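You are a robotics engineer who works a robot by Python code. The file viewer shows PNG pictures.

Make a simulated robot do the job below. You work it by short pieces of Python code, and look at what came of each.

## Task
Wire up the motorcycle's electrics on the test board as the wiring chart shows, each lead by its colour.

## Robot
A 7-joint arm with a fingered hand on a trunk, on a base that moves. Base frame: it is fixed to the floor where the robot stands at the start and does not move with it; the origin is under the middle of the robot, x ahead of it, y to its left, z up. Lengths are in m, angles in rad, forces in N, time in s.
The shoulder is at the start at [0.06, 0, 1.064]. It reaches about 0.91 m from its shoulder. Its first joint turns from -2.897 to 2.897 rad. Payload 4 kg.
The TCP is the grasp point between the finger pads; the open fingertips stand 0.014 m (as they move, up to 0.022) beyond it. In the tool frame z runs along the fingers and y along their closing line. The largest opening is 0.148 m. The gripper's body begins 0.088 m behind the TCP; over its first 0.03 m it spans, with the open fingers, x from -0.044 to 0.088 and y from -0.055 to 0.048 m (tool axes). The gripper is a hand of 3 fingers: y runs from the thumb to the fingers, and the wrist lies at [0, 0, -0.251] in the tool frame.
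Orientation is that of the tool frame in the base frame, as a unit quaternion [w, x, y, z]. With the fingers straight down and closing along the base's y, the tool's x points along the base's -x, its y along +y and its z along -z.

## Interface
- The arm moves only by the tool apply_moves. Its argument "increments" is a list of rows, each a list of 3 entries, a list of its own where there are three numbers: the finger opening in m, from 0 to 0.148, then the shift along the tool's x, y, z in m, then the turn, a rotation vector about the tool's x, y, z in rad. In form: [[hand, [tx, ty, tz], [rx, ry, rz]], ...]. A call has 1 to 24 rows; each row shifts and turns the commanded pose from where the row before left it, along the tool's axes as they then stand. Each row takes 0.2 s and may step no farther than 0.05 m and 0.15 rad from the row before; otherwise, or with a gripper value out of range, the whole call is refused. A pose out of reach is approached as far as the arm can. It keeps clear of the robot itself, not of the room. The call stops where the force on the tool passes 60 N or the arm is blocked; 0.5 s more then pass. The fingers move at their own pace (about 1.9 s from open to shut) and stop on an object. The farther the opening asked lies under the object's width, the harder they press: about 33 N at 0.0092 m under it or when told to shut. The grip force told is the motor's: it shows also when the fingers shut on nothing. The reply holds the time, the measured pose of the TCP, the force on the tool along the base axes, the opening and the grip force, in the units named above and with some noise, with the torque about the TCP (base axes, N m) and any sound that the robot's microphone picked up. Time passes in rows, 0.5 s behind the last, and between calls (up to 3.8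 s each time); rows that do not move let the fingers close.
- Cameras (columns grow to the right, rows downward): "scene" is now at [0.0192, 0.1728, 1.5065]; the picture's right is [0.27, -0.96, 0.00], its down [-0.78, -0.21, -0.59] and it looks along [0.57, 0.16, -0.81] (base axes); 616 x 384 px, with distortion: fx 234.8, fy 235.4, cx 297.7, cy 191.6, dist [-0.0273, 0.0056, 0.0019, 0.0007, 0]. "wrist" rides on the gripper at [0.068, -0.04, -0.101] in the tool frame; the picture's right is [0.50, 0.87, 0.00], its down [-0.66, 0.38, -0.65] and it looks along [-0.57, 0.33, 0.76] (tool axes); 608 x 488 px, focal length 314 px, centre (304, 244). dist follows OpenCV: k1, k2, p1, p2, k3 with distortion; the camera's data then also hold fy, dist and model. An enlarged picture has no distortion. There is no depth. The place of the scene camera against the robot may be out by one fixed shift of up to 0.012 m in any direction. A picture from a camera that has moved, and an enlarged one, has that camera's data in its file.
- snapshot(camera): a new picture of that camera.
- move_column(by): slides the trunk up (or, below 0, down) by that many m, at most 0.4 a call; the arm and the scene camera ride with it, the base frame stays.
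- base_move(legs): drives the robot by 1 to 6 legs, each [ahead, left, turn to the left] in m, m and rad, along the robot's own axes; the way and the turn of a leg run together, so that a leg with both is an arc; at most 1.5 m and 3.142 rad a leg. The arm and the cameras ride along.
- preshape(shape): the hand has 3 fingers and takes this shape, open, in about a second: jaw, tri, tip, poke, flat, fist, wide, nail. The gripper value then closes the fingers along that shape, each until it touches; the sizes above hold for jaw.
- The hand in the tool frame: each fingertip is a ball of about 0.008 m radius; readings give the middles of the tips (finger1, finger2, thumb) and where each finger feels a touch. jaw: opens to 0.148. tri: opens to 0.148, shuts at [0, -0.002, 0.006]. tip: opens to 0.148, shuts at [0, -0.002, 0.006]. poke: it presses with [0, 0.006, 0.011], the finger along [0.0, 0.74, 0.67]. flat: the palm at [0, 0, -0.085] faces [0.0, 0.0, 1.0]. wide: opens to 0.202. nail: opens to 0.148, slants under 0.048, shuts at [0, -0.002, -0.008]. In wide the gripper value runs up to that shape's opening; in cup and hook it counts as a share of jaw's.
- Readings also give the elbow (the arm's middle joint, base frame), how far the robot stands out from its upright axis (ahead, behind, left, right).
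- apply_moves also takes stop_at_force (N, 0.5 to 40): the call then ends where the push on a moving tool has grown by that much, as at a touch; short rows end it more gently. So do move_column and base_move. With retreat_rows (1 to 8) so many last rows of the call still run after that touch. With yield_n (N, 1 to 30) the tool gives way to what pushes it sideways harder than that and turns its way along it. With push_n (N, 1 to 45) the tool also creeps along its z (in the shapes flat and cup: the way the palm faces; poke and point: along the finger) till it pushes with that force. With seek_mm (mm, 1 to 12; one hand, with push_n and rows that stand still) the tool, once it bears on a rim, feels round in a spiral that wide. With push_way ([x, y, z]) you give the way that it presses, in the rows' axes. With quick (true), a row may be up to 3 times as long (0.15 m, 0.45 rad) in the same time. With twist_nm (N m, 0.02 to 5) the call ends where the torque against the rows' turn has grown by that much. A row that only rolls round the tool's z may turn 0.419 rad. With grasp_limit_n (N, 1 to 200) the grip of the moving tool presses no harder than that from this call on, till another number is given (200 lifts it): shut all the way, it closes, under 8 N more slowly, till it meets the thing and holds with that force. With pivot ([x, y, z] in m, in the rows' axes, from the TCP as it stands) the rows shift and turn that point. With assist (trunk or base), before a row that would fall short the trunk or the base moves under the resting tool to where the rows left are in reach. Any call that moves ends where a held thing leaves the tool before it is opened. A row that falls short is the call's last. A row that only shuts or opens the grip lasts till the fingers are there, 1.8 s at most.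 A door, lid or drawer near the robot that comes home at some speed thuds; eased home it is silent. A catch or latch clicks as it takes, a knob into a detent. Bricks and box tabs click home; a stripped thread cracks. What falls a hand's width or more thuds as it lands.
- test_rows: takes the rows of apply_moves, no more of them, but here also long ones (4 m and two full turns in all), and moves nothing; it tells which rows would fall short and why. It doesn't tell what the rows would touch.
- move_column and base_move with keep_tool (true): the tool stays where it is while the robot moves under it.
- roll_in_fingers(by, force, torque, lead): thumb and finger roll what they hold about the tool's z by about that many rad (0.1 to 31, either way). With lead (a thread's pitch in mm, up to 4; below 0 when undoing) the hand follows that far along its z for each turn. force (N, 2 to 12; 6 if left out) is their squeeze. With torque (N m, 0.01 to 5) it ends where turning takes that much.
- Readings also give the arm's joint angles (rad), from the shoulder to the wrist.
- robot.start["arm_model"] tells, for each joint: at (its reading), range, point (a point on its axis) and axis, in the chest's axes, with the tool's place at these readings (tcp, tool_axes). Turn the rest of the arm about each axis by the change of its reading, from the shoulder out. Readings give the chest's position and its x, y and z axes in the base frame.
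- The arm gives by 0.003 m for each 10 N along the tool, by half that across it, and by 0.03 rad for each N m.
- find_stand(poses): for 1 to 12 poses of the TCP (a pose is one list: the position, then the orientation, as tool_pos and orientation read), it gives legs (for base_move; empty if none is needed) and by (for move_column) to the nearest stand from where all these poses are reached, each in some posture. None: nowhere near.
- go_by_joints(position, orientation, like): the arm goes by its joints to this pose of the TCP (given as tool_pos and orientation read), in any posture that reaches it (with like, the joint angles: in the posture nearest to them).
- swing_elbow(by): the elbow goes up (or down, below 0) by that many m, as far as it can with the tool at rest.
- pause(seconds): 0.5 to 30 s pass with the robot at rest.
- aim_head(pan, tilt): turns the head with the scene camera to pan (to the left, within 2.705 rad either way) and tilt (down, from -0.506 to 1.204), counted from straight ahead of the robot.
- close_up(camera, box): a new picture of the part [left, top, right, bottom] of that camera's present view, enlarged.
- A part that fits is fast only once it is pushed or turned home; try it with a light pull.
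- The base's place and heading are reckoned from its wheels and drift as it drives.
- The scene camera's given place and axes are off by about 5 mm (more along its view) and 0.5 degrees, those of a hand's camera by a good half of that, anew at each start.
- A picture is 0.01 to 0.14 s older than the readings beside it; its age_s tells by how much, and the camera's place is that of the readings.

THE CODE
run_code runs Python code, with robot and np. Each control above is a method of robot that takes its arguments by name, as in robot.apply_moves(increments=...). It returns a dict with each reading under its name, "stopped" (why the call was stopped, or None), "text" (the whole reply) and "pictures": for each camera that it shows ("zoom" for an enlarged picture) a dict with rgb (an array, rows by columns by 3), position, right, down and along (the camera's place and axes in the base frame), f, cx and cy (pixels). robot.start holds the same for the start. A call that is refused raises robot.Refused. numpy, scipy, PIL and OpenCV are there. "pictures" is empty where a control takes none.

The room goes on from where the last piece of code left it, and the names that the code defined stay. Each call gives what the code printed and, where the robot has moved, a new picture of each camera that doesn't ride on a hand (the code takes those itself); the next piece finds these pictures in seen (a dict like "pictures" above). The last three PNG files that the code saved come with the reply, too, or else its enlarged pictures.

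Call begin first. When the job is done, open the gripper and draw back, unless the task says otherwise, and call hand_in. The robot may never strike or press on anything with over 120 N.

Request:
begin()

```text
The code runs in /workdir/runs/start0.
time: 0.0
tool_pos: [0.3274, -0.1287, 1.1393]
orientation: [0.0, 0.0, 1.0, 0.0]
force: [-0.9, 0.7, -0.7]
moment: [-0.01, -0.01, -0.02]
gripper_width: 0.1479
finger_force: 0.0
shape: jaw
fingertips: [[0.0702, 0.041, 0.006], [-0.0713, 0.0409, 0.0063], [-0.0004, -0.0817, 0.0059]]
joint angles: [0.003, -0.208, -0.37, 1.911, -0.075, 1.424, -1.925]
elbow: [0.0236, -0.0132, 1.4024]
trunk travel left (down, up): [-0.499, 0.091]
robot x, y, heading: [0.0025, -0.0012, 0.005]
stands out: [0.41, 0.285, 0.341, 0.261]
chest position: [-0.0002, -0.0, 1.0641]
chest axes: [[1.0, 0.0, 0.0], [0.0, 1.0, 0.0], [0.0, 0.0, 1.0]]
head pan, tilt: [0.269, 0.944]
at 0 s; pictures: scene
```

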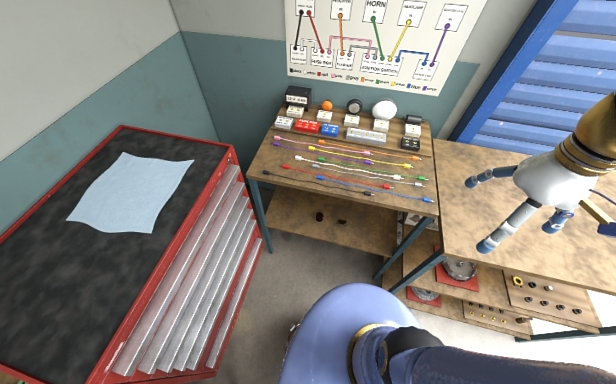

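```python
print(robot.start.keys())
for k,v in robot.start.items():
    if k not in('pictures','text'): print(k,v)
p=robot.start['pictures']['scene']
print({k:v for k,v in p.items() if k!='rgb'})
r=robot.close_up(camera='scene',box=[270,0,490,100])
r=robot.close_up(camera='scene',box=[260,80,440,170])
r=robot.close_up(camera='scene',box=[245,125,445,215])
```

```text
dict_keys(['stopped', 'text', 'time', 'tool_pos', 'orientation', 'force', 'moment', 'gripper_width', 'finger_force', 'shape', 'fingertips', 'joint angles', 'elbow', 'trunk travel left (down, up)', 'robot x, y, heading', 'stands out', 'chest position', 'chest axes', 'head pan, tilt', 'pictures', 'arm_model'])
stopped None
time 0.0
tool_pos [0.3274, -0.1287, 1.1393]
orientation [0.0, 0.0, 1.0, 0.0]
force [-0.9, 0.7, -0.7]
moment [-0.01, -0.01, -0.02]
gripper_width 0.1479
finger_force 0.0
shape jaw
fingertips [[0.0702, 0.041, 0.006], [-0.0713, 0.0409, 0.0063], [-0.0004, -0.0817, 0.0059]]
joint angles [0.003, -0.208, -0.37, 1.911, -0.075, 1.424, -1.925]
elbow [0.0236, -0.0132, 1.4024]
trunk travel left (down, up) [-0.499, 0.091]
robot x, y, heading [0.0025, -0.0012, 0.005]
stands out [0.41, 0.285, 0.341, 0.261]
chest position [-0.0002, -0.0, 1.0641]
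chest axes [[1.0, 0.0, 0.0], [0.0, 1.0, 0.0], [0.0, 0.0, 1.0]]
head pan, tilt [0.269, 0.944]
arm_model {'at': [0.00279, -0.20857, -0.36949, 1.91183, -0.07557, 1.42506, -1.92475], 'range': [[-2.86234, 2.86234], [-1.46608, 2.05949], [-2.56563, 2.56563], [0.03491, 2.56563], [-2.86234, 2.86234], [-2.00713, 2.00713], [-3.00197, 3.00197]], 'point': [[0.06, 0.0, -0.1617], [0.06, 0.0, 0.0002], [0.0391, 0.0, 0.099], [0.0236, -0.0131, 0.3366], [0.1237, -0.0531, 0.3575], [0.3277, -0.1285, 0.3256], [0.3277, -0.1285, 0.2556]], 'axis': [[0.0, 0.0, -1.0], [0.0028, 1.0, 0.0], [-0.207, 0.0005, 0.9783], [0.3559, 0.9315, 0.0748], [0.9281, -0.3429, -0.1453], [0.3466, 0.938, 0.0001], [0.0, 0.0001, -1.0]], 'slides': [False, False, False, False, False, False, False], 'tcp': [0.3277, -0.1284, 0.0749], 'tool_axes': [[-1.0, 0.0, 0.0], [0.0, 1.0, 0.0001], [0.0, 0.0001, -1.0]]}
{'position': array([0.0192, 0.1728, 1.5065]), 'right': array([ 0.2652, -0.9642,  0.    ]), 'down': array([-0.7809, -0.2148, -0.5866]), 'along': array([ 0.5656,  0.1556, -0.8099]), 'f': 234.8, 'cx': 297.7, 'cy': 191.6, 'fy': 235.4, 'dist': array([-0.0273,  0.0056,  0.0019,  0.0007,  0.    ]), 'model': 'radial', 'age_s': 0.048}
at 0 s; pictures: 002_zoom.png, 003_zoom.png, 004_zoom.png
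```

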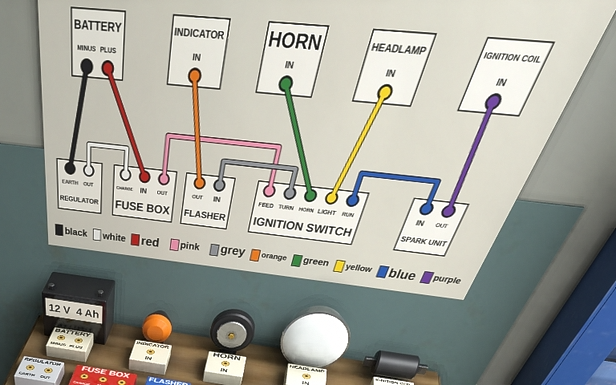

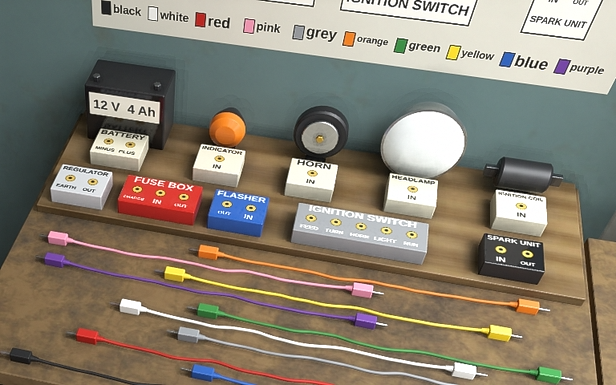

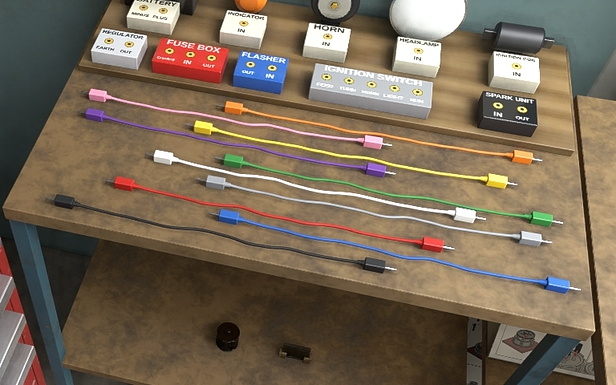

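```python
r=robot.close_up(camera='scene',box=[280,10,390,85])
r=robot.close_up(camera='scene',box=[360,10,470,90])
r=robot.close_up(camera='scene',box=[268,95,358,150])
```

```text
at 0 s; pictures: 005_zoom.png, 006_zoom.png, 007_zoom.png
```

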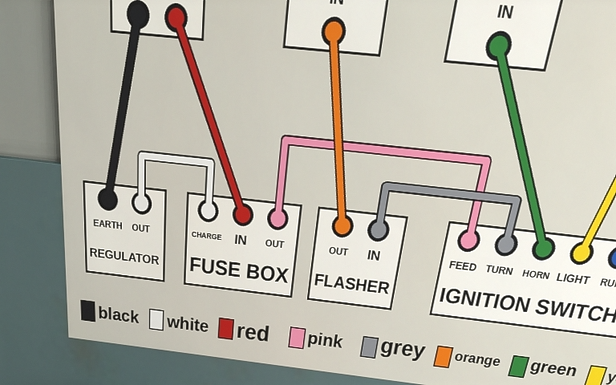

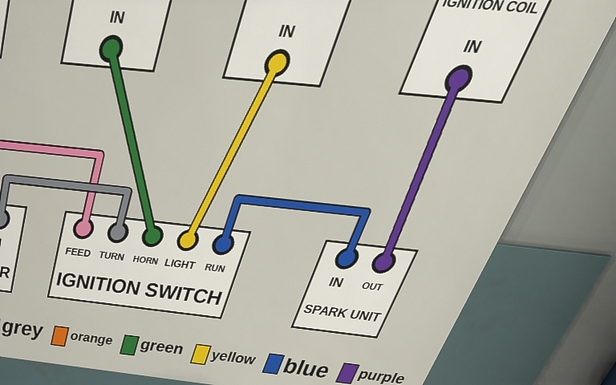

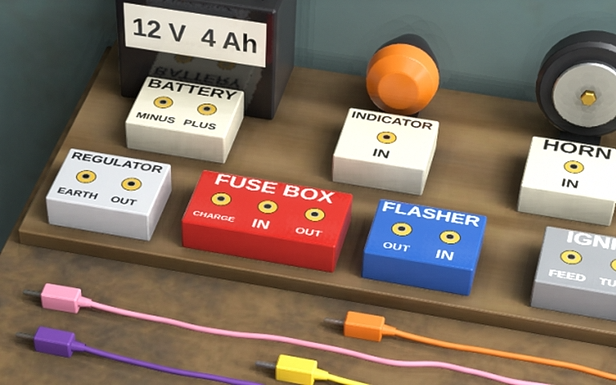

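```python
r=robot.close_up(camera='scene',box=[340,105,430,160])
r=robot.close_up(camera='scene',box=[255,130,345,186])
r=robot.snapshot(camera='wrist')
from PIL import Image
Image.fromarray(r['pictures']['wrist']['rgb']).save('w.png')
print({k:v for k,v in r['pictures']['wrist'].items() if k!='rgb'})
```

```text
{'position': array([ 0.2594, -0.1677,  1.2403]), 'right': array([-5.004e-01,  8.658e-01, -1.000e-04]), 'down': array([0.6561, 0.3793, 0.6524]), 'along': array([ 0.5649,  0.3264, -0.7578]), 'f': 313.6, 'cx': 304.0, 'cy': 244.0, 'age_s': 0.041}
at 0 s; pictures: w.png
```

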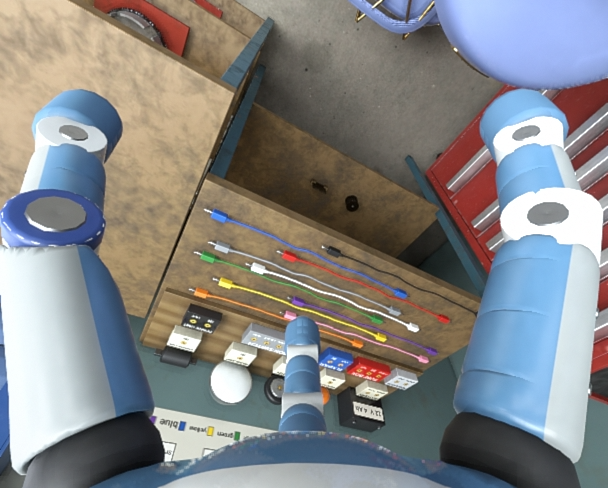

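```python
import cv2, json
from scipy.spatial.transform import Rotation as Rot
from PIL import Image, ImageDraw
np.set_printoptions(precision=4,suppress=True,linewidth=150)
def ray(p,u,v):
    fy=p.get('fy',p['f'])
    if 'dist' in p and p['dist'] is not None:
        K=np.array([[p['f'],0,p['cx']],[0,fy,p['cy']],[0,0,1.]])
        x,y=cv2.undistortPoints(np.array([[[u,v]]],float),K,np.array(p['dist'],float))[0,0]
    else:
        x=(u-p['cx'])/p['f']; y=(v-p['cy'])/fy
    d=x*np.array(p['right'])+y*np.array(p['down'])+np.array(p['along'])
    return np.array(p['position'],float),d/np.linalg.norm(d)
def onz(p,u,v,z):
    o,d=ray(p,u,v); return o+d*(z-o[2])/d[2]
def proj(p,X):
    X=np.array(X,float)-p['position']
    c=np.array([X@p['right'],X@p['down'],X@p['along']])
    x,y=c[0]/c[2],c[1]/c[2]
    if 'dist' in p and p['dist'] is not None:
        k1,k2,p1,p2,k3=p['dist']; r2=x*x+y*y; s=1+k1*r2+k2*r2*r2+k3*r2**3
        x,y=x*s+2*p1*x*y+p2*(r2+2*x*x), y*s+p1*(r2+2*y*y)+2*p2*x*y
    return np.array([p['f']*x+p['cx'],p.get('fy',p['f'])*y+p['cy']])
def tri(rays):
    A=np.zeros((3,3));b=np.zeros(3)
    for o,d in rays:
        M=np.eye(3)-np.outer(d,d);A+=M;b+=M@o
    X=np.linalg.solve(A,b)
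    return X,[np.linalg.norm(np.cross(X-o,d)) for o,d in rays]
W0=r['pictures']['wrist']; S0=robot.start['pictures']['scene']
z=robot.close_up(camera='scene',box=[245,125,445,215])['pictures']['zoom']
print({k:v for k,v in z.items() if k!='rgb'})
for n,a,b in [('blueR',(558,284),(218,215)),('blackR',(375,264),(333,251)),('redL',(124,183),(442,318)),('pinkL',(97,94),(422,358)),('orangeR',(522,157),(201,293)),('greenR',(542,218),(207,256))]:
    print(n,tri([ray(z,*a),ray(W0,*b)]))
```

```text
{'position': array([0.0192, 0.1728, 1.5065]), 'right': array([ 0.2652, -0.9642,  0.    ]), 'down': array([-0.7809, -0.2148, -0.5866]), 'along': array([ 0.5656,  0.1556, -0.8099]), 'f': 715.9, 'cx': 161.4, 'cy': 259.6, 'age_s': 0.048}
blueR (array([ 0.5779, -0.1409,  0.8323]), [np.float64(0.001123756581306714), np.float64(0.001123756581306783)])
blackR (array([0.5535, 0.0616, 0.8288]), [np.float64(0.0009406906178952486), np.float64(0.0009406906178952346)])
redL (array([0.6033, 0.3829, 0.822 ]), [np.float64(0.0015933739819544667), np.float64(0.0015933739819544207)])
pinkL (array([0.756 , 0.4705, 0.8194]), [np.float64(0.0004159407234292602), np.float64(0.00041594072342894924)])
orangeR (array([ 0.7721, -0.1049,  0.8344]), [np.float64(0.0012820301184210767), np.float64(0.0012820301184211336)])
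greenR (array([ 0.6738, -0.127 ,  0.8319]), [np.float64(0.0005016498551882232), np.float64(0.0005016498551885179)])
at 0 s; pictures: 011_zoom.png
```

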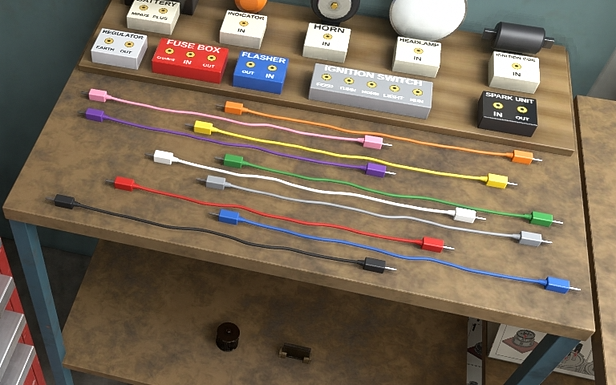

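```python
Z0=z
for n,a in [('tabFL',(3,211)),('tabFR',(594,331)),('boardFL',(78,68)),('boardFR',(573,150))]:
    print(n,onz(z,*a,0.82))
pl={'pink':[(97,94),(373,142)],'orange':[(234,108),(522,157)],'purple':[(94,114),(376,170)],'yellow':[(203,127),(497,181)],'white':[(163,157),(465,214)],'green':[(233,160),(542,218)],'grey':[(216,181),(531,238)],'red':[(124,183),(433,244)],'black':[(64,201),(375,264)],'blue':[(228,215),(558,284)]}
for k,v in pl.items(): print(k,[onz(z,*a,0.828) for a in v])
for n,a,b in [('spark in',(498,105),(211,322)),('spark out',(521,109),(197,317))]:
    print(n,tri([ray(z,*a),ray(W0,*b)]))
for n,a in [('earth',(108,38)),('regout',(128,41)),('charge',(170,50)),('fin',(191,54)),('fout',(213,58)),('flout',(251,64)),('flin',(273,68)),('feed',(327,77)),('run',(417,92)),('spin',(498,105)),('spout',(521,109)),('minus',(144,7)),('ind',(244,22)),('horn',(328,36)),('head',(418,49)),('coil',(518,65))]:
    print(n,onz(z,*a,0.865))
print(robot.start['text'])
```

```text
tabFL [0.5184 0.5147 0.82  ]
tabFR [ 0.5314 -0.1817  0.82  ]
boardFL [0.8012 0.515  0.82  ]
boardFR [ 0.8177 -0.176   0.82  ]
pink [array([0.7462, 0.4667, 0.828 ]), array([0.7535, 0.0833, 0.828 ])]
orange [array([0.7691, 0.275 , 0.828 ]), array([ 0.7774, -0.107 ,  0.828 ])]
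purple [array([0.7064, 0.4578, 0.828 ]), array([0.7035, 0.0746, 0.828 ])]
yellow [array([0.7213, 0.3076, 0.828 ]), array([ 0.7252, -0.0755,  0.828 ])]
white [array([0.6531, 0.345 , 0.828 ]), array([ 0.6584, -0.0377,  0.828 ])]
green [array([0.6721, 0.2558, 0.828 ]), array([ 0.6768, -0.1285,  0.828 ])]
grey [array([0.6304, 0.269 , 0.828 ]), array([ 0.6411, -0.1147,  0.828 ])]
red [array([0.5961, 0.3807, 0.828 ]), array([ 0.6008, -0.0021,  0.828 ])]
black [array([0.5477, 0.4439, 0.828 ]), array([0.5529, 0.0615, 0.828 ])]
blue [array([0.5798, 0.2424, 0.828 ]), array([ 0.58  , -0.1427,  0.828 ])]
spark in (array([ 0.8253, -0.063 ,  0.8605]), [np.float64(0.003890309943206323), np.float64(0.0038903099432064233)])
spark out (array([ 0.8273, -0.0926,  0.8582]), [np.float64(0.004414342005526445), np.float64(0.004414342005526525)])
earth [0.8233 0.473  0.865 ]
regout [0.8243 0.4435 0.865 ]
charge [0.8208 0.3808 0.865 ]
fin [0.8201 0.3502 0.865 ]
fout [0.8198 0.3187 0.865 ]
flout [0.8212 0.2652 0.865 ]
flin [0.8209 0.2345 0.865 ]
feed [0.8218 0.1605 0.865 ]
run [0.8234 0.0408 0.865 ]
spin [ 0.8257 -0.0632  0.865 ]
spout [ 0.8257 -0.0922  0.865 ]
minus [0.9073 0.4439 0.865 ]
ind [0.9111 0.2934 0.865 ]
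horn [0.911  0.1711 0.865 ]
head [0.9154 0.0452 0.865 ]
coil [ 0.9167 -0.0898  0.865 ]
time: 0.0
tool_pos: [0.3274, -0.1287, 1.1393]
orientation: [0.0, 0.0, 1.0, 0.0]
force: [-0.9, 0.7, -0.7]
moment: [-0.01, -0.01, -0.02]
gripper_width: 0.1479
finger_force: 0.0
shape: jaw
fingertips: [[0.0702, 0.041, 0.006], [-0.0713, 0.0409, 0.0063], [-0.0004, -0.0817, 0.0059]]
joint angles: [0.003, -0.208, -0.37, 1.911, -0.075, 1.424, -1.925]
elbow: [0.0236, -0.0132, 1.4024]
trunk travel left (down, up): [-0.499, 0.091]
robot x, y, heading: [0.0025, -0.0012, 0.005]
stands out: [0.41, 0.285, 0.341, 0.261]
chest position: [-0.0002, -0.0, 1.0641]
chest axes: [[1.0, 0.0, 0.0], [0.0, 1.0, 0.0], [0.0, 0.0, 1.0]]
head pan, tilt: [0.269, 0.944]
at 0 s; pictures: none, as the robot has not moved
```

```python
import time
Z3=[0,0,0]
for sh in ['jaw','tri','tip','nail']:
    t=time.time()
    r=robot.preshape(shape=sh)
    print(sh,r['gripper_width'],r['fingertips'])
    for w in [0.05,0.03,0.015,0.0]:
        r=robot.apply_moves(increments=[[w,Z3,Z3]]*2)
        print('  ',w,r['gripper_width'],r['fingertips'],r['finger_force'])
    print(time.time()-t)
print(r['text'])
```

```text
jaw 0.1479 [[0.0702, 0.041, 0.006], [-0.0713, 0.0409, 0.0063], [-0.0004, -0.0817, 0.0059]]
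   0.05 0.0503 [[0.0283, 0.0156, 0.0057], [-0.0284, 0.0157, 0.0061], [-0.0002, -0.0335, 0.0064]] 0.0
   0.03 0.0311 [[0.0182, 0.01, 0.0056], [-0.0196, 0.0107, 0.0053], [0.0, -0.0217, 0.005]] 0.1
   0.015 0.0137 [[0.0093, 0.0047, 0.0038], [-0.0101, 0.0055, 0.0046], [0.0, -0.0121, 0.0056]] 0.0
   0.0 0.0003 [[0.0052, 0.0027, 0.0053], [-0.0058, 0.0031, 0.0054], [-0.0002, -0.0051, 0.0054]] 32.7
2.5825557708740234
tri 0.1393 [[0.0639, 0.0359, 0.0092], [-0.0626, 0.0357, 0.0109], [0.0005, -0.0766, 0.008]]
   0.05 0.0487 [[0.0278, 0.0155, 0.0053], [-0.0277, 0.0161, 0.0054], [-0.0001, -0.0325, 0.0056]] 0.1
   0.03 0.028 [[0.0192, 0.011, 0.0058], [-0.0204, 0.0108, 0.0054], [0.0003, -0.0231, 0.0058]] 0.1
   0.015 0.0129 [[0.0113, 0.0067, 0.0054], [-0.0116, 0.0071, 0.0061], [0.0005, -0.0147, 0.0062]] 0.0
   0.0 0.0 [[0.0052, 0.0041, 0.0053], [-0.005, 0.0036, 0.0067], [0.0001, -0.0038, 0.0061]] 32.8
2.7850592136383057
tip 0.1388 [[0.0671, 0.0378, 0.0077], [-0.0668, 0.0384, 0.0088], [0.0, -0.075, 0.0086]]
   0.05 0.0497 [[0.0284, 0.0158, 0.0066], [-0.028, 0.0153, 0.0062], [-0.0002, -0.0328, 0.0067]] 0.1
   0.03 0.0301 [[0.0175, 0.0093, 0.0059], [-0.0178, 0.0112, 0.0063], [0.0002, -0.0231, 0.0045]] 0.1
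   0.015 0.0142 [[0.0133, 0.0066, 0.0063], [-0.0124, 0.0073, 0.0063], [-0.0002, -0.0152, 0.0063]] 0.2
   0.0 0.0 [[0.0047, 0.0021, 0.006], [-0.0056, 0.0028, 0.0059], [0.0004, -0.0067, 0.0054]] 33.3
3.028219223022461
nail 0.1378 [[0.0632, 0.0364, 0.0091], [-0.0626, 0.0362, 0.0101], [0.0005, -0.0754, 0.0072]]
   0.05 0.0497 [[0.0278, 0.0163, -0.0073], [-0.0286, 0.016, -0.0071], [0.0002, -0.0334, -0.0068]] 0.0
   0.03 0.0284 [[0.0198, 0.0105, -0.0073], [-0.0203, 0.0103, -0.0081], [0.0, -0.0222, -0.0087]] 0.0
   0.015 0.0147 [[0.0136, 0.0074, -0.0079], [-0.0128, 0.0062, -0.0078], [-0.0006, -0.0166, -0.0074]] 0.0
   0.0 0.0 [[0.0046, 0.0039, -0.0089], [-0.0047, 0.0038, -0.0087], [-0.0007, -0.0047, -0.0094]] 33.2
3.233992338180542
time: 30.4
tool_pos: [0.3274, -0.1287, 1.1393]
orientation: [0.0, 0.0, 1.0, 0.0]
force: [0.0, 0.5, 0.0]
mean force: [-0.09, -0.12, 0.36]
moment: [0.04, -0.01, 0.02]
gripper_width: 0.0
finger_force: 33.2
shape: nail
fingertips: [[0.0046, 0.0039, -0.0089], [-0.0047, 0.0038, -0.0087], [-0.0007, -0.0047, -0.0094]]
joint angles: [0.003, -0.209, -0.37, 1.911, -0.075, 1.424, -1.925]
elbow: [0.0236, -0.0132, 1.4024]
joints allow a turn about the tool's z of: [5.061, -2.094]
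trunk travel left (down, up): [-0.499, 0.091]
robot x, y, heading: [0.0025, -0.0012, 0.005]
stands out: [0.385, 0.285, 0.341, 0.261]
chest position: [-0.0002, -0.0, 1.0641]
chest axes: [[1.0, 0.0, 0.0], [0.0, 1.0, 0.0], [0.0, 0.0, 1.0]]
head pan, tilt: [0.269, 0.944]
at 30 s; pictures: scene
```

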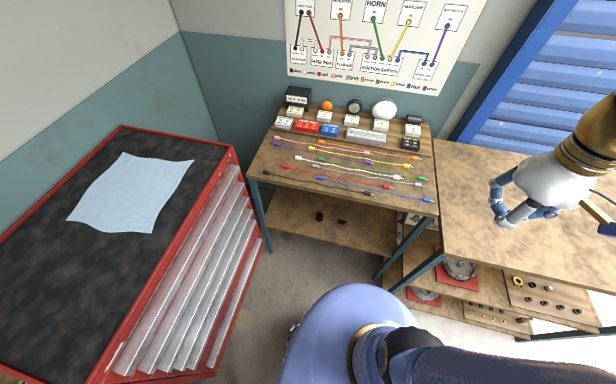

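```python
r=robot.snapshot(camera='wrist'); Image.fromarray(r['pictures']['wrist']['rgb']).save('w_nail.png')
r=robot.close_up(camera='scene',box=[460,130,616,250]); Image.fromarray(r['pictures']['zoom']['rgb']).save('z_nail.png')
robot.preshape(shape='tip')
r=robot.apply_moves(increments=[[0.02,Z3,Z3]]*2)
r=robot.snapshot(camera='wrist'); a=r['pictures']['wrist']['rgb']
r=robot.close_up(camera='scene',box=[460,130,616,250]); b=r['pictures']['zoom']['rgb']
print(a.shape,b.shape)
def montage(ims,name,cols=2):
    h=max(i.shape[0] for i in ims);w=max(i.shape[1] for i in ims)
    rows=(len(ims)+cols-1)//cols
    M=np.zeros((h*rows,w*cols,3),np.uint8)
    for k,i in enumerate(ims):
        M[(k//cols)*h:(k//cols)*h+i.shape[0],(k%cols)*w:(k%cols)*w+i.shape[1]]=i
    Image.fromarray(M).save(name)
montage([a,b],'tip.png')
```

```text
(488, 608, 3) (385, 616, 3)
at 34 s; pictures: scene, w_nail.png, z_nail.png, tip.png
```

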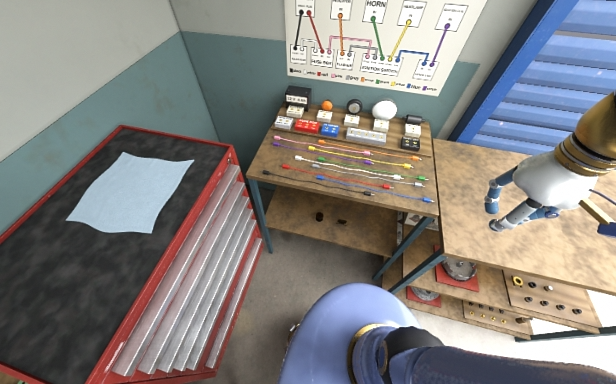

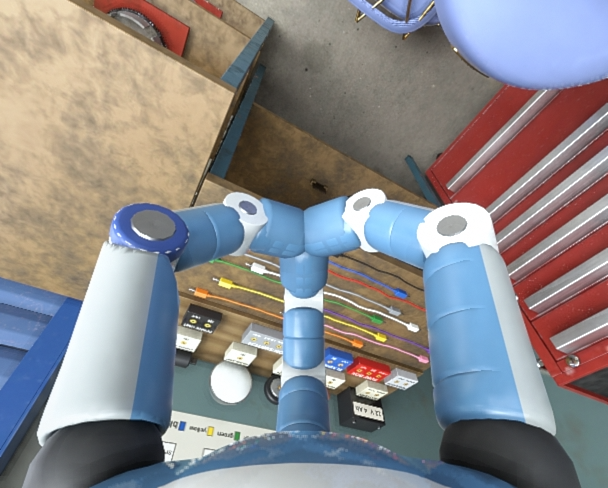

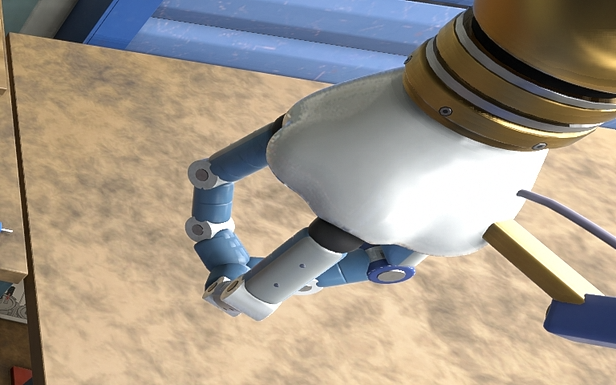

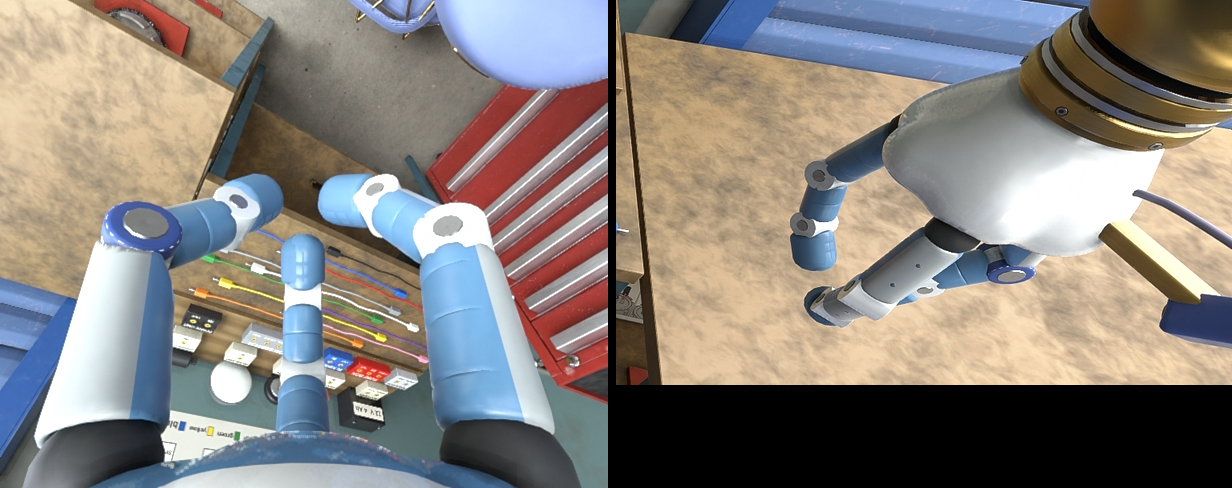

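```python
def q2R(q): return Rot.from_quat([q[1],q[2],q[3],q[0]]).as_matrix()
def R2q(R):
    x,y,z_,w=Rot.from_matrix(R).as_quat(); return [float(w),float(x),float(y),float(z_)]
r=robot.snapshot(camera='wrist'); p=r['pictures']['wrist']
print(r.keys())
Rt=q2R(robot.start['orientation']); Pt=np.array(robot.start['tool_pos'])
def toolray(p,u,v):
    o,d=ray(p,u,v); return Rt.T@(o-Pt),Rt.T@d
print('cam in tool',Rt.T@(p['position']-Pt),Rt.T@p['right'],Rt.T@p['down'],Rt.T@p['along'])
for n,uv,x in [('k1',(149,222),0.009),('k2',(238,201),0.008),('tip',(262,195),0.0),('base',(100,440),0)]:
    o,d=toolray(p,*uv); print(n,o+d*(x-o[0])/d[0])
r=robot.aim_head(pan=0.9,tilt=1.2)
r=robot.snapshot(camera='scene'); a=r['pictures']['scene']
r=robot.aim_head(pan=0.0,tilt=1.2)
r=robot.snapshot(camera='scene'); b=r['pictures']['scene']
montage([a['rgb'],b['rgb']],'look.png')
SA,SB=a,b
print(a['position'],b['position'])
```

```text
dict_keys(['stopped', 'text', 'taken', 'pictures'])
cam in tool [ 0.068  -0.039  -0.1009] [0.5004 0.8658 0.0001] [-0.6561  0.3792 -0.6525] [-0.5649  0.3264  0.7578]
k1 [ 0.009  -0.0489 -0.039 ]
k2 [ 0.008  -0.0295 -0.0133]
tip [ 0.     -0.0196  0.0095]
base [ 0.     -0.039  -0.0826]
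[-0.0217  0.1992  1.4879] [0.0015 0.151  1.4879]
at 37 s; pictures: scene, look.png
```

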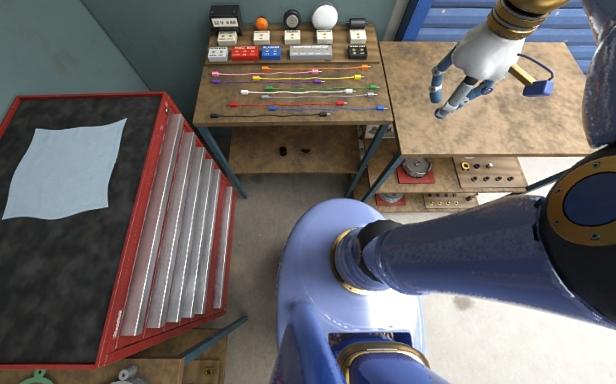

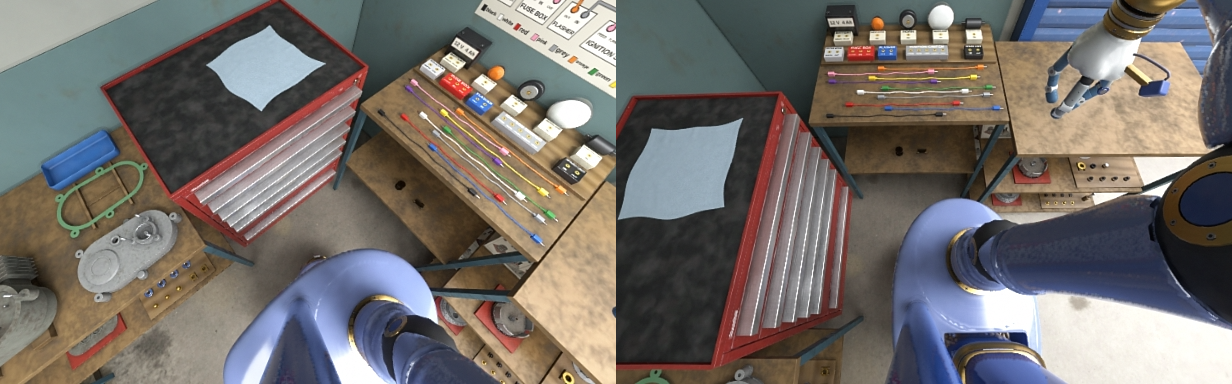

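```python
for n,uv,zz in [('tab2 FL',(401,155),0.82),('tab2 FR',(588,153),0.82),('tab2 BL',(380,42),0.82),('tab FL',(193,124),0.82),('tab FR',(393,122),0.82),('tab BR',(378,24),0.82),('tab leg L foot',(245,197),0.0),('tab2 leg foot',(362,203),0.0),('cart foot far',(237,195),0.05),('cart foot near',(226,313),0.05),('wall',(215,0),0.9)]:
    print(n,onz(SB,*uv,zz))
print('cart top far',tri([ray(SB,165,93),ray(SA,367,66)]))
print('cart top near',tri([ray(SB,100,365),ray(SA,168,197)]))
print('cart top far',tri([ray(SB,165,93),ray(S0,233,146)]))
print('tab2',tri([ray(SB,401,155),ray(W0,236,90)]))
print(robot.start['arm_model'])
```

```text
tab2 FL [ 0.3888 -0.1869  0.82  ]
tab2 FR [ 0.4016 -0.8257  0.82  ]
tab2 BL [ 0.9236 -0.1899  0.82  ]
tab FL [0.5126 0.514  0.82  ]
tab FR [ 0.5198 -0.1806  0.82  ]
tab BR [ 1.0374 -0.1968  0.82  ]
tab leg L foot [0.5406 0.5061 0.    ]
tab2 leg foot [ 0.4975 -0.2792  0.    ]
cart foot far [0.5365 0.5479 0.05  ]
cart foot near [-0.1547  0.5464  0.05  ]
wall [1.0647 0.4866 0.9   ]
cart top far (array([0.5221, 0.5446, 0.962 ]), [np.float64(0.005862494851648706), np.float64(0.005862494851648713)])
cart top near (array([-0.1842,  0.634 ,  0.818 ]), [np.float64(0.0035689157893246666), np.float64(0.0035689157893247403)])
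cart top far (array([0.5204, 0.5383, 0.9608]), [np.float64(0.003857404900840893), np.float64(0.003857404900840785)])
tab2 (array([ 0.3947, -0.188 ,  0.8156]), [np.float64(0.0033195353826287032), np.float64(0.0033195353826287652)])
{'at': [0.00279, -0.20857, -0.36949, 1.91183, -0.07557, 1.42506, -1.92475], 'range': [[-2.86234, 2.86234], [-1.46608, 2.05949], [-2.56563, 2.56563], [0.03491, 2.56563], [-2.86234, 2.86234], [-2.00713, 2.00713], [-3.00197, 3.00197]], 'point': [[0.06, 0.0, -0.1617], [0.06, 0.0, 0.0002], [0.0391, 0.0, 0.099], [0.0236, -0.0131, 0.3366], [0.1237, -0.0531, 0.3575], [0.3277, -0.1285, 0.3256], [0.3277, -0.1285, 0.2556]], 'axis': [[0.0, 0.0, -1.0], [0.0028, 1.0, 0.0], [-0.207, 0.0005, 0.9783], [0.3559, 0.9315, 0.0748], [0.9281, -0.3429, -0.1453], [0.3466, 0.938, 0.0001], [0.0, 0.0001, -1.0]], 'slides': [False, False, False, False, False, False, False], 'tcp': [0.3277, -0.1284, 0.0749], 'tool_axes': [[-1.0, 0.0, 0.0], [0.0, 1.0, 0.0001], [0.0, 0.0001, -1.0]]}
at 37 s; pictures: none, as the robot has not moved
```

```python
AM=robot.start['arm_model']
AT=np.array(AM['at']);JR=np.array(AM['range']);JP=np.array(AM['point']);JA=np.array(AM['axis']);JA=JA/np.linalg.norm(JA,axis=1)[:,None]
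T0=np.array(AM['tcp']);R0=np.array(AM['tool_axes']).T
def fk(q):
    R=np.eye(3);t=np.zeros(3);pts=[];axs=[]
    for i in range(7):
        pts.append(R@JP[i]+t);axs.append(R@JA[i])
        Ri=Rot.from_rotvec(JA[i]*(q[i]-AT[i])).as_matrix()
        t=t+R@(JP[i]-Ri@JP[i]);R=R@Ri
    return R@T0+t,R@R0,np.array(pts),np.array(axs)
def ik(P,R,q0,chest,it=150,qref=None):
    q=np.array(q0,float)
    for k in range(it):
        p,Rr,pts,axs=fk(q)
        e=np.r_[P-chest-p,0.3*Rot.from_matrix(R@Rr.T).as_rotvec()]
        J=np.r_[np.cross(axs,p-pts).T,0.3*axs.T]
        Ji=J.T@np.linalg.inv(J@J.T+1e-4*np.eye(6))
        mid=JR.mean(1);hw=(JR[:,1]-JR[:,0])/2
        g=-((q-mid)/hw)**5*0.3
        dq=Ji@e+(np.eye(7)-Ji@J)@g
        dq*=min(1,0.3/np.abs(dq).max())
        q=np.clip(q+dq,JR[:,0],JR[:,1])
        if np.linalg.norm(e)<2e-4 and k>25: break
    return q,np.linalg.norm(e)
def Rgrip(a,n,th):
    a=np.array(a,float);n=np.array(n,float)
    zt=np.sin(th)*a-np.cos(th)*n; yt=-(np.cos(th)*a+np.sin(th)*n)
    return np.c_[np.cross(yt,zt),yt,zt]
D=np.deg2rad
tests=[]
for P in [(0.55,0.44),(0.75,0.47),(0.58,0.24),(0.77,0.27)]: tests.append(('L',np.r_[P,0.835],Rgrip([0,1,0],[0,0,1],D(50))))
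for P in [(0.55,0.06),(0.75,0.08),(0.58,-0.14),(0.77,-0.11)]: tests.append(('R',np.r_[P,0.835],Rgrip([0,-1,0],[0,0,1],D(50))))
for P in [(0.91,0.44),(0.91,-0.09),(0.82,0.47),(0.82,-0.09)]:
    for th in (55,90): tests.append(('I%d'%th,np.r_[P,0.88],Rgrip([0,0,-1],[-1,0,0],D(th))))
for ch in [(0.15,0.15,1.064),(0.17,0.15,1.15)]:
    print(ch)
    for n,P,R in tests:
        q0=np.array([0,0.3,0,1.5,0,1.0,{'L':1.2,'R':-1.6}.get(n,0)])
        q,e=ik(P,R,q0,np.array(ch)); print(n,P,q.round(2),round(e,4),'elbow',(fk(q)[2][3]+ch).round(2))
```

```text
(0.15, 0.15, 1.064)
L [0.55  0.44  0.835] [0.26 0.8  0.61 2.22 1.44 0.44 0.33] 0.0 elbow [0.47 0.1  1.28]
L [0.75  0.47  0.835] [0.01 1.07 0.4  1.36 0.8  0.75 1.13] 0.0 elbow [0.52 0.16 1.2 ]
L [0.58  0.24  0.835] [0.47 0.74 0.23 2.11 0.96 0.87 0.45] 0.0 elbow [0.44 0.04 1.29]
L [0.77  0.27  0.835] [0.3  1.07 0.29 1.31 0.71 1.06 0.98] 0.0 elbow [0.51 0.07 1.19]
R [0.55  0.06  0.835] [-0.51  0.7  -0.24  2.21 -0.98  0.84 -0.38] 0.0 elbow [0.43 0.26 1.3 ]
R [0.75  0.08  0.835] [-0.42  1.05 -0.31  1.37 -0.66  1.08 -0.93] 0.0 elbow [0.5  0.26 1.2 ]
R [ 0.58  -0.14   0.835] [-0.28  0.85 -0.63  2.11 -1.25  0.43 -0.52] 0.0 elbow [0.48 0.2  1.27]
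R [ 0.77  -0.11   0.835] [-0.12  1.09 -0.4   1.31 -0.72  0.85 -1.13] 0.0 elbow [0.52 0.17 1.19]
I55 [0.91 0.44 0.88] [-0.53  1.11 -0.13  0.89 -0.29  0.63  0.7 ] 0.0 elbow [0.49 0.31 1.18]
I90 [0.91 0.44 0.88] [-0.38  1.29  0.07  0.4  -0.07  1.41  0.41] 0.0872 elbow [0.52 0.28 1.12]
I55 [ 0.91 -0.09  0.88] [ 0.47  1.02  0.14  1.06  0.26  0.52 -0.63] 0.0 elbow [0.48 0.01 1.21]
I90 [ 0.91 -0.09  0.88] [ 0.32  1.29 -0.06  0.4   0.06  1.42 -0.34] 0.0715 elbow [0.53 0.04 1.12]
I55 [0.82 0.47 0.88] [-0.73  0.9  -0.22  1.32 -0.41  0.46  0.96] 0.0 elbow [0.43 0.34 1.25]
I90 [0.82 0.47 0.88] [-0.48  1.46  0.08  0.03 -0.08  1.63  0.49] 0.0261 elbow [0.51 0.31 1.07]
I55 [ 0.82 -0.09  0.88] [ 0.65  0.79  0.26  1.54  0.36  0.3  -0.84] 0.0 elbow [ 0.43 -0.    1.28]
I90 [ 0.82 -0.09  0.88] [ 0.37  1.23 -0.03  0.48  0.03  1.43 -0.38] 0.0002 elbow [0.52 0.03 1.14]
(0.17, 0.15, 1.15)
L [0.55  0.44  0.835] [ 0.31  1.12  0.64  2.19  1.79  0.32 -0.23] 0.0001 elbow [0.54 0.07 1.27]
L [0.75  0.47  0.835] [0.04 1.24 0.45 1.37 0.81 0.63 0.98] 0.0 elbow [0.56 0.15 1.23]
L [0.58  0.24  0.835] [0.54 0.99 0.28 2.09 0.99 0.71 0.26] 0.0 elbow [0.49 0.   1.31]
L [0.77  0.27  0.835] [0.32 1.23 0.3  1.32 0.73 0.95 0.84] 0.0 elbow [0.55 0.06 1.23]
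R [0.55  0.06  0.835] [-0.59  0.98 -0.29  2.18 -1.03  0.66 -0.17] 0.0 elbow [0.48 0.31 1.31]
R [0.75  0.08  0.835] [-0.43  1.21 -0.31  1.38 -0.67  0.97 -0.79] 0.0 elbow [0.53 0.28 1.24]
R [ 0.58  -0.14   0.835] [-0.46  1.25 -0.81  2.09 -1.26  0.12 -0.22] 0.0 elbow [0.54 0.27 1.23]
R [ 0.77  -0.11   0.835] [-0.14  1.26 -0.44  1.32 -0.73  0.73 -0.99] 0.0 elbow [0.56 0.18 1.22]
I55 [0.91 0.44 0.88] [-0.6   1.19 -0.22  1.01 -0.27  0.44  0.79] 0.0 elbow [0.5  0.33 1.24]
I90 [0.91 0.44 0.88] [-0.39  1.35  0.05  0.51 -0.05  1.18  0.42] 0.0596 elbow [0.54 0.28 1.19]
I55 [ 0.91 -0.09  0.88] [ 0.55  1.12  0.23  1.17  0.23  0.32 -0.7 ] 0.0 elbow [ 0.51 -0.01  1.26]
I90 [ 0.91 -0.09  0.88] [ 0.33  1.43 -0.06  0.33  0.06  1.35 -0.35] 0.0534 elbow [0.55 0.04 1.16]
I55 [0.82 0.47 0.88] [-0.84  1.04 -0.35  1.39 -0.35  0.28  1.05] 0.0 elbow [0.44 0.37 1.29]
I90 [0.82 0.47 0.88] [-0.49  1.51  0.04  0.19 -0.04  1.44  0.5 ] 0.0102 elbow [0.53 0.31 1.14]
I55 [ 0.82 -0.09  0.88] [ 0.76  0.96  0.38  1.61  0.29  0.1  -0.89] 0.0 elbow [ 0.45 -0.04  1.32]
I90 [ 0.82 -0.09  0.88] [ 0.36  1.21 -0.07  0.79  0.07  1.14 -0.41] 0.0 elbow [0.54 0.03 1.23]
at 37 s; pictures: none, as the robot has not moved
```

```python
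r=robot.base_move(legs=[[0,0.15,0]],stop_at_force=15); print(r['stopped'],r['robot x, y, heading'],r['stands out'])
r=robot.base_move(legs=[[0.19,0,0]],stop_at_force=15); print(r['text'])
r=robot.aim_head(pan=0.0,tilt=0.85)
```

```text
None [-0.0022, 0.1533, -0.0] [0.385, 0.285, 0.329, 0.261]
time: 45.3
tool_pos: [0.5224, 0.0222, 1.1376]
orientation: [0.0, -0.005, 1.0, 0.0]
force: [0.0, 0.4, -0.2]
moment: [-0.03, -0.03, 0.01]
gripper_width: 0.0208
finger_force: 0.2
shape: tip
fingertips: [[0.0147, 0.009, 0.0056], [-0.0149, 0.0089, 0.0049], [-0.0009, -0.0177, 0.0064]]
joint angles: [0.003, -0.208, -0.37, 1.911, -0.075, 1.424, -1.925]
elbow: [0.2163, 0.1356, 1.3985]
trunk travel left (down, up): [-0.499, 0.091]
robot x, y, heading: [0.1936, 0.1504, 0.008]
stands out: [0.385, 0.317, 0.329, 0.261]
chest position: [0.1933, 0.1497, 1.0645]
chest axes: [[1.0, 0.007, -0.0004], [-0.007, 1.0, 0.0], [0.0004, 0.0, 1.0]]
head pan, tilt: [-0.002, 1.201]
at 47 s; pictures: scene
```

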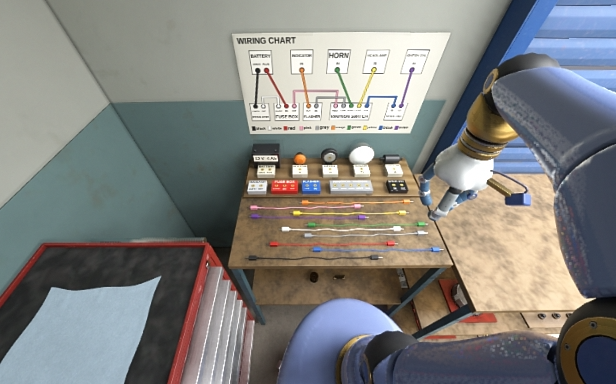

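```python
class St: pass
S=St(); S.w=0.02; S.r=None; S.P=None; S.R=None
def upd(r,sync=False):
    S.r=r; S.mP=np.array(r['tool_pos']); S.mR=q2R(r['orientation'])
    if sync or S.P is None: S.P=S.mP.copy(); S.R=S.mR.copy()
    return r
upd(r,True)
def rows_to(P,R,P0,R0_,w,step=0.04,astep=0.12,n=None):
    dP=np.array(P)-P0; rv=Rot.from_matrix(R@R0_.T).as_rotvec()
    if n is None: n=max(1,int(np.ceil(np.linalg.norm(dP)/step-1e-9)),int(np.ceil(np.linalg.norm(rv)/astep-1e-9)))
    rows=[];Rc=R0_
    for i in range(n):
        Rn=Rot.from_rotvec(rv*(i+1)/n).as_matrix()@R0_
        rows.append([float(w),[float(x) for x in Rc.T@dP/n],[float(x) for x in Rot.from_matrix(Rc.T@Rn).as_rotvec()]])
        Rc=Rn
    return rows
def brief(r):
    return 'P%s F%s M%s w%.4f ff%.1f %s'%(r['tool_pos'],r.get('mean force',r['force']),r['moment'],r['gripper_width'],r['finger_force'],r['stopped'] or '')
def go(P=None,R=None,w=None,step=0.04,astep=0.12,n=None,hold=0,verbose=True,**kw):
    P=S.P.copy() if P is None else np.array(P,float); R=S.R.copy() if R is None else R
    if w is not None: S.w=w
    rows=rows_to(P,R,S.P,S.R,S.w,step,astep,n)+[[float(S.w),Z3,Z3]]*hold
    for i in range(0,len(rows),24):
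        r=robot.apply_moves(increments=rows[i:i+24],**kw); upd(r)
        if r['stopped']: break
    if r['stopped'] or 'push_n' in kw or 'yield_n' in kw: upd(r,True)
    else: S.P=P;S.R=R
    e=S.mP-P; ea=Rot.from_matrix(S.mR@R.T).as_rotvec()
    if verbose or r['stopped']: print(brief(r),'err',(e*1000).round(1),ea.round(3))
    return r
def snap(cam='wrist'):
    return robot.snapshot(camera=cam)['pictures'][cam]
def zoom(cam,box):
    return robot.close_up(camera=cam,box=[int(round(b)) for b in box])['pictures']['zoom']
def save(p,name): Image.fromarray(p['rgb'] if isinstance(p,dict) else p).save(name)
robot.preshape(shape='tip'); S.w=0.12
Rins=lambda th,yaw=0: Rot.from_rotvec([0,0,D(yaw)]).as_matrix()@Rgrip([0,0,-1],[-1,0,0],D(th))
# camera looking along +x and down: tool x azimuth 150 deg
Rv=Rins(90,60)
print(Rv, Rv@np.array([-0.565,0.326,0.758]))
print(robot.test_rows(increments=rows_to([0.66,0.10,0.97],Rv,S.P,S.R,S.w))['text'])
go([0.66,0.10,0.97],Rv)
p=snap(); save(p,'w.png'); print(S.r['text'])
```

```text
[[-0.866  0.5    0.   ]
 [ 0.5    0.866  0.   ]
 [ 0.     0.    -1.   ]] [ 0.6523 -0.0002 -0.758 ]
every row is in reach
fingertips at the last pose, as now bent (base frame): [[0.626, 0.162, 0.966], [0.731, 0.099, 0.966], [0.625, 0.038, 0.966]]
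P[0.6593, 0.1015, 0.9717] F[0.5, -0.5, -0.1] M[0.02, 0.01, -0.01] w0.1186 ff0.1  err [-0.7  1.5  1.7] [-0.005  0.005 -0.002]
time: 49.8
tool_pos: [0.6593, 0.1015, 0.9717]
orientation: [-0.002, 0.26, 0.966, -0.003]
force: [0.5, -0.5, -0.1]
moment: [0.02, 0.01, -0.01]
gripper_width: 0.1186
finger_force: 0.1
shape: tip
fingertips: [[0.0592, 0.0336, 0.005], [-0.0587, 0.0348, 0.0058], [0.0009, -0.067, 0.0064]]
joint angles: [-0.093, 0.279, -0.248, 1.915, 0.077, 0.965, -1.229]
elbow: [0.3795, 0.1528, 1.3789]
joints allow a turn about the tool's z of: [5.061, -1.92]
trunk travel left (down, up): [-0.499, 0.091]
robot x, y, heading: [0.1935, 0.1504, 0.008]
stands out: [0.549, 0.317, 0.329, 0.261]
chest position: [0.1931, 0.1498, 1.0643]
chest axes: [[1.0, 0.0069, 0.0003], [-0.0069, 1.0, 0.0], [-0.0003, 0.0, 1.0]]
head pan, tilt: [-0.002, 0.85]
at 50 s; pictures: scene, w.png
```

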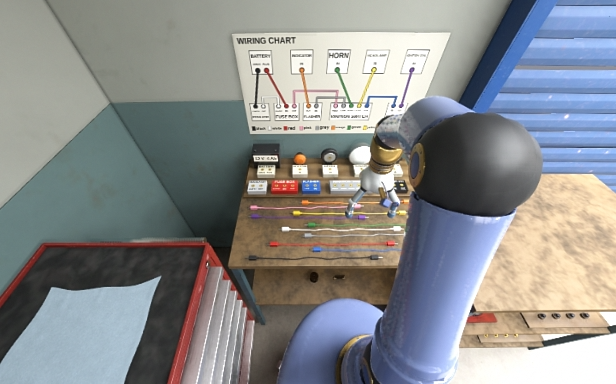

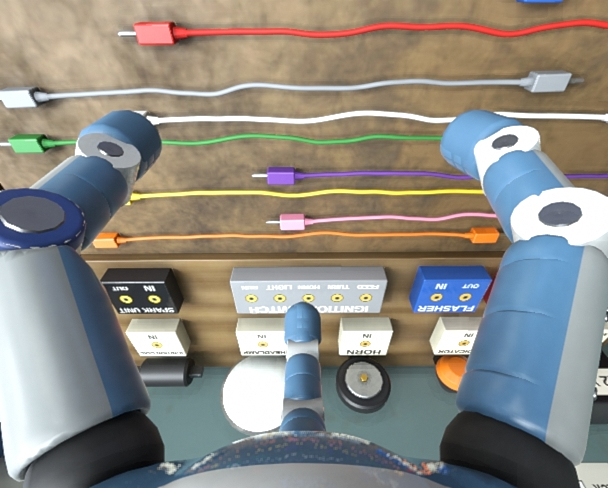

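```python
W1=p
z1=zoom('wrist',[105,0,205,80]); z2=zoom('wrist',[240,145,330,217]); z3=zoom('wrist',[225,240,395,376])
print({k:v for k,v in z1.items() if k!='rgb'},z1['rgb'].shape)
```

```text
{'position': array([0.58  , 0.1026, 1.0742]), 'right': array([ 0.0019,  1.    , -0.0041]), 'down': array([0.7603, 0.0012, 0.6496]), 'along': array([ 0.6496, -0.0044, -0.7603]), 'f': 1906.9, 'cx': 1209.9, 'cy': 1483.5, 'age_s': 0.027} (488, 608, 3)
at 50 s; pictures: 055_zoom.png, 056_zoom.png, 057_zoom.png
```

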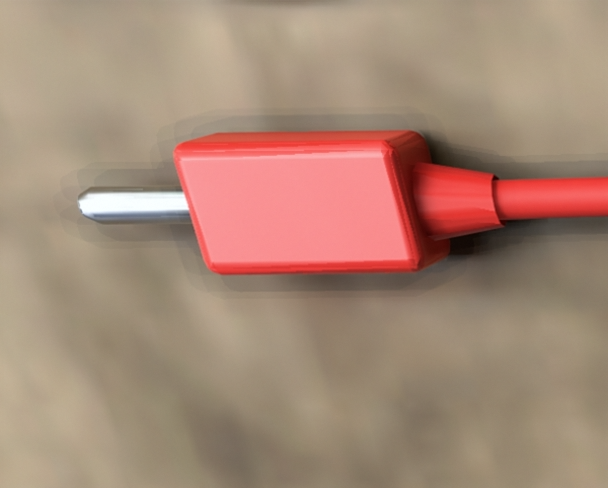

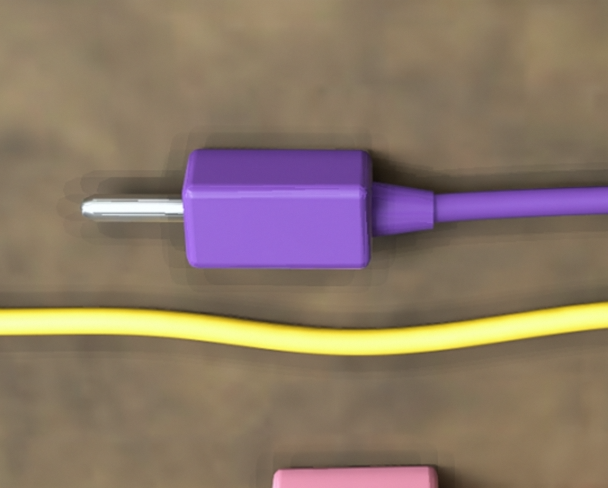

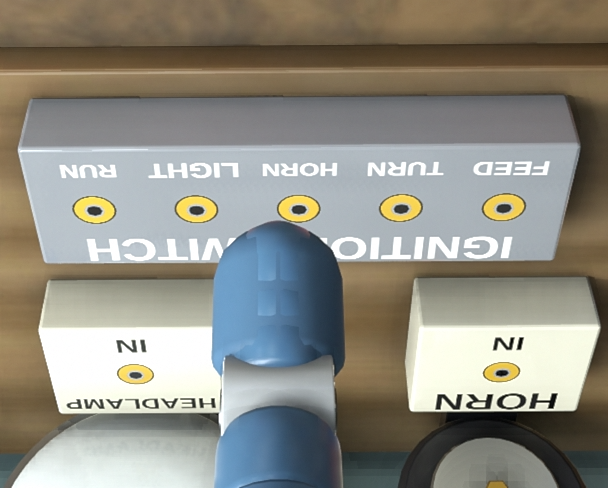

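```python
for i in range(4):
    p=snap(); print(p['position'],p['along'],p['right'])
for i in range(4):
    r=robot.pause(seconds=0.5); print(r['tool_pos'],r['orientation'],r['joint angles'],r['chest position'],r['force'],r.get('mean force'))
    p=snap(); print('   ',p['position'],p['along'])
r=robot.apply_moves(increments=[[S.w,Z3,Z3]]); print(r['tool_pos'],r['orientation'],r['pictures'].keys())
print(S.P)
```

```text
[0.58   0.1026 1.0742] [ 0.6496 -0.0044 -0.7603] [ 0.0019  1.     -0.0041]
[0.58   0.1026 1.0742] [ 0.6496 -0.0044 -0.7603] [ 0.0019  1.     -0.0041]
[0.58   0.1026 1.0742] [ 0.6496 -0.0044 -0.7603] [ 0.0019  1.     -0.0041]
[0.58   0.1026 1.0742] [ 0.6496 -0.0044 -0.7603] [ 0.0019  1.     -0.0041]
[0.6604, 0.1012, 0.971] [-0.002, 0.26, 0.966, -0.002] [-0.091, 0.278, -0.248, 1.915, 0.077, 0.962, -1.232] [0.1935, 0.1498, 1.0642] [0.1, -0.1, 0.0] [0.33, 0.11, -0.04]
    [0.5801 0.1038 1.0722] [ 0.651  -0.0036 -0.7591]
[0.6604, 0.1011, 0.971] [-0.002, 0.26, 0.966, -0.002] [-0.091, 0.278, -0.248, 1.915, 0.077, 0.962, -1.232] [0.1935, 0.1498, 1.0643] [-0.3, 0.8, 0.7] [-0.2, -0.28, -0.18]
    [0.58   0.1038 1.0722] [ 0.6511 -0.0035 -0.759 ]
[0.6604, 0.1011, 0.971] [-0.002, 0.26, 0.966, -0.002] [-0.091, 0.278, -0.248, 1.915, 0.077, 0.962, -1.232] [0.1935, 0.1498, 1.0643] [1.0, -0.1, -0.2] [-0.05, -0.2, -0.48]
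    [0.58   0.1038 1.0722] [ 0.651  -0.0035 -0.7591]
[0.6604, 0.1011, 0.971] [-0.002, 0.26, 0.966, -0.002] [-0.091, 0.278, -0.248, 1.915, 0.077, 0.962, -1.232] [0.1935, 0.1498, 1.0643] [0.2, 0.7, -0.4] [0.02, 0.08, 0.16]
    [0.58   0.1038 1.0722] [ 0.651  -0.0035 -0.759 ]
[0.6604, 0.1011, 0.971] [-0.002, 0.26, 0.966, -0.002] dict_keys([])
[0.66 0.1  0.97]
at 52 s; pictures: scene
```

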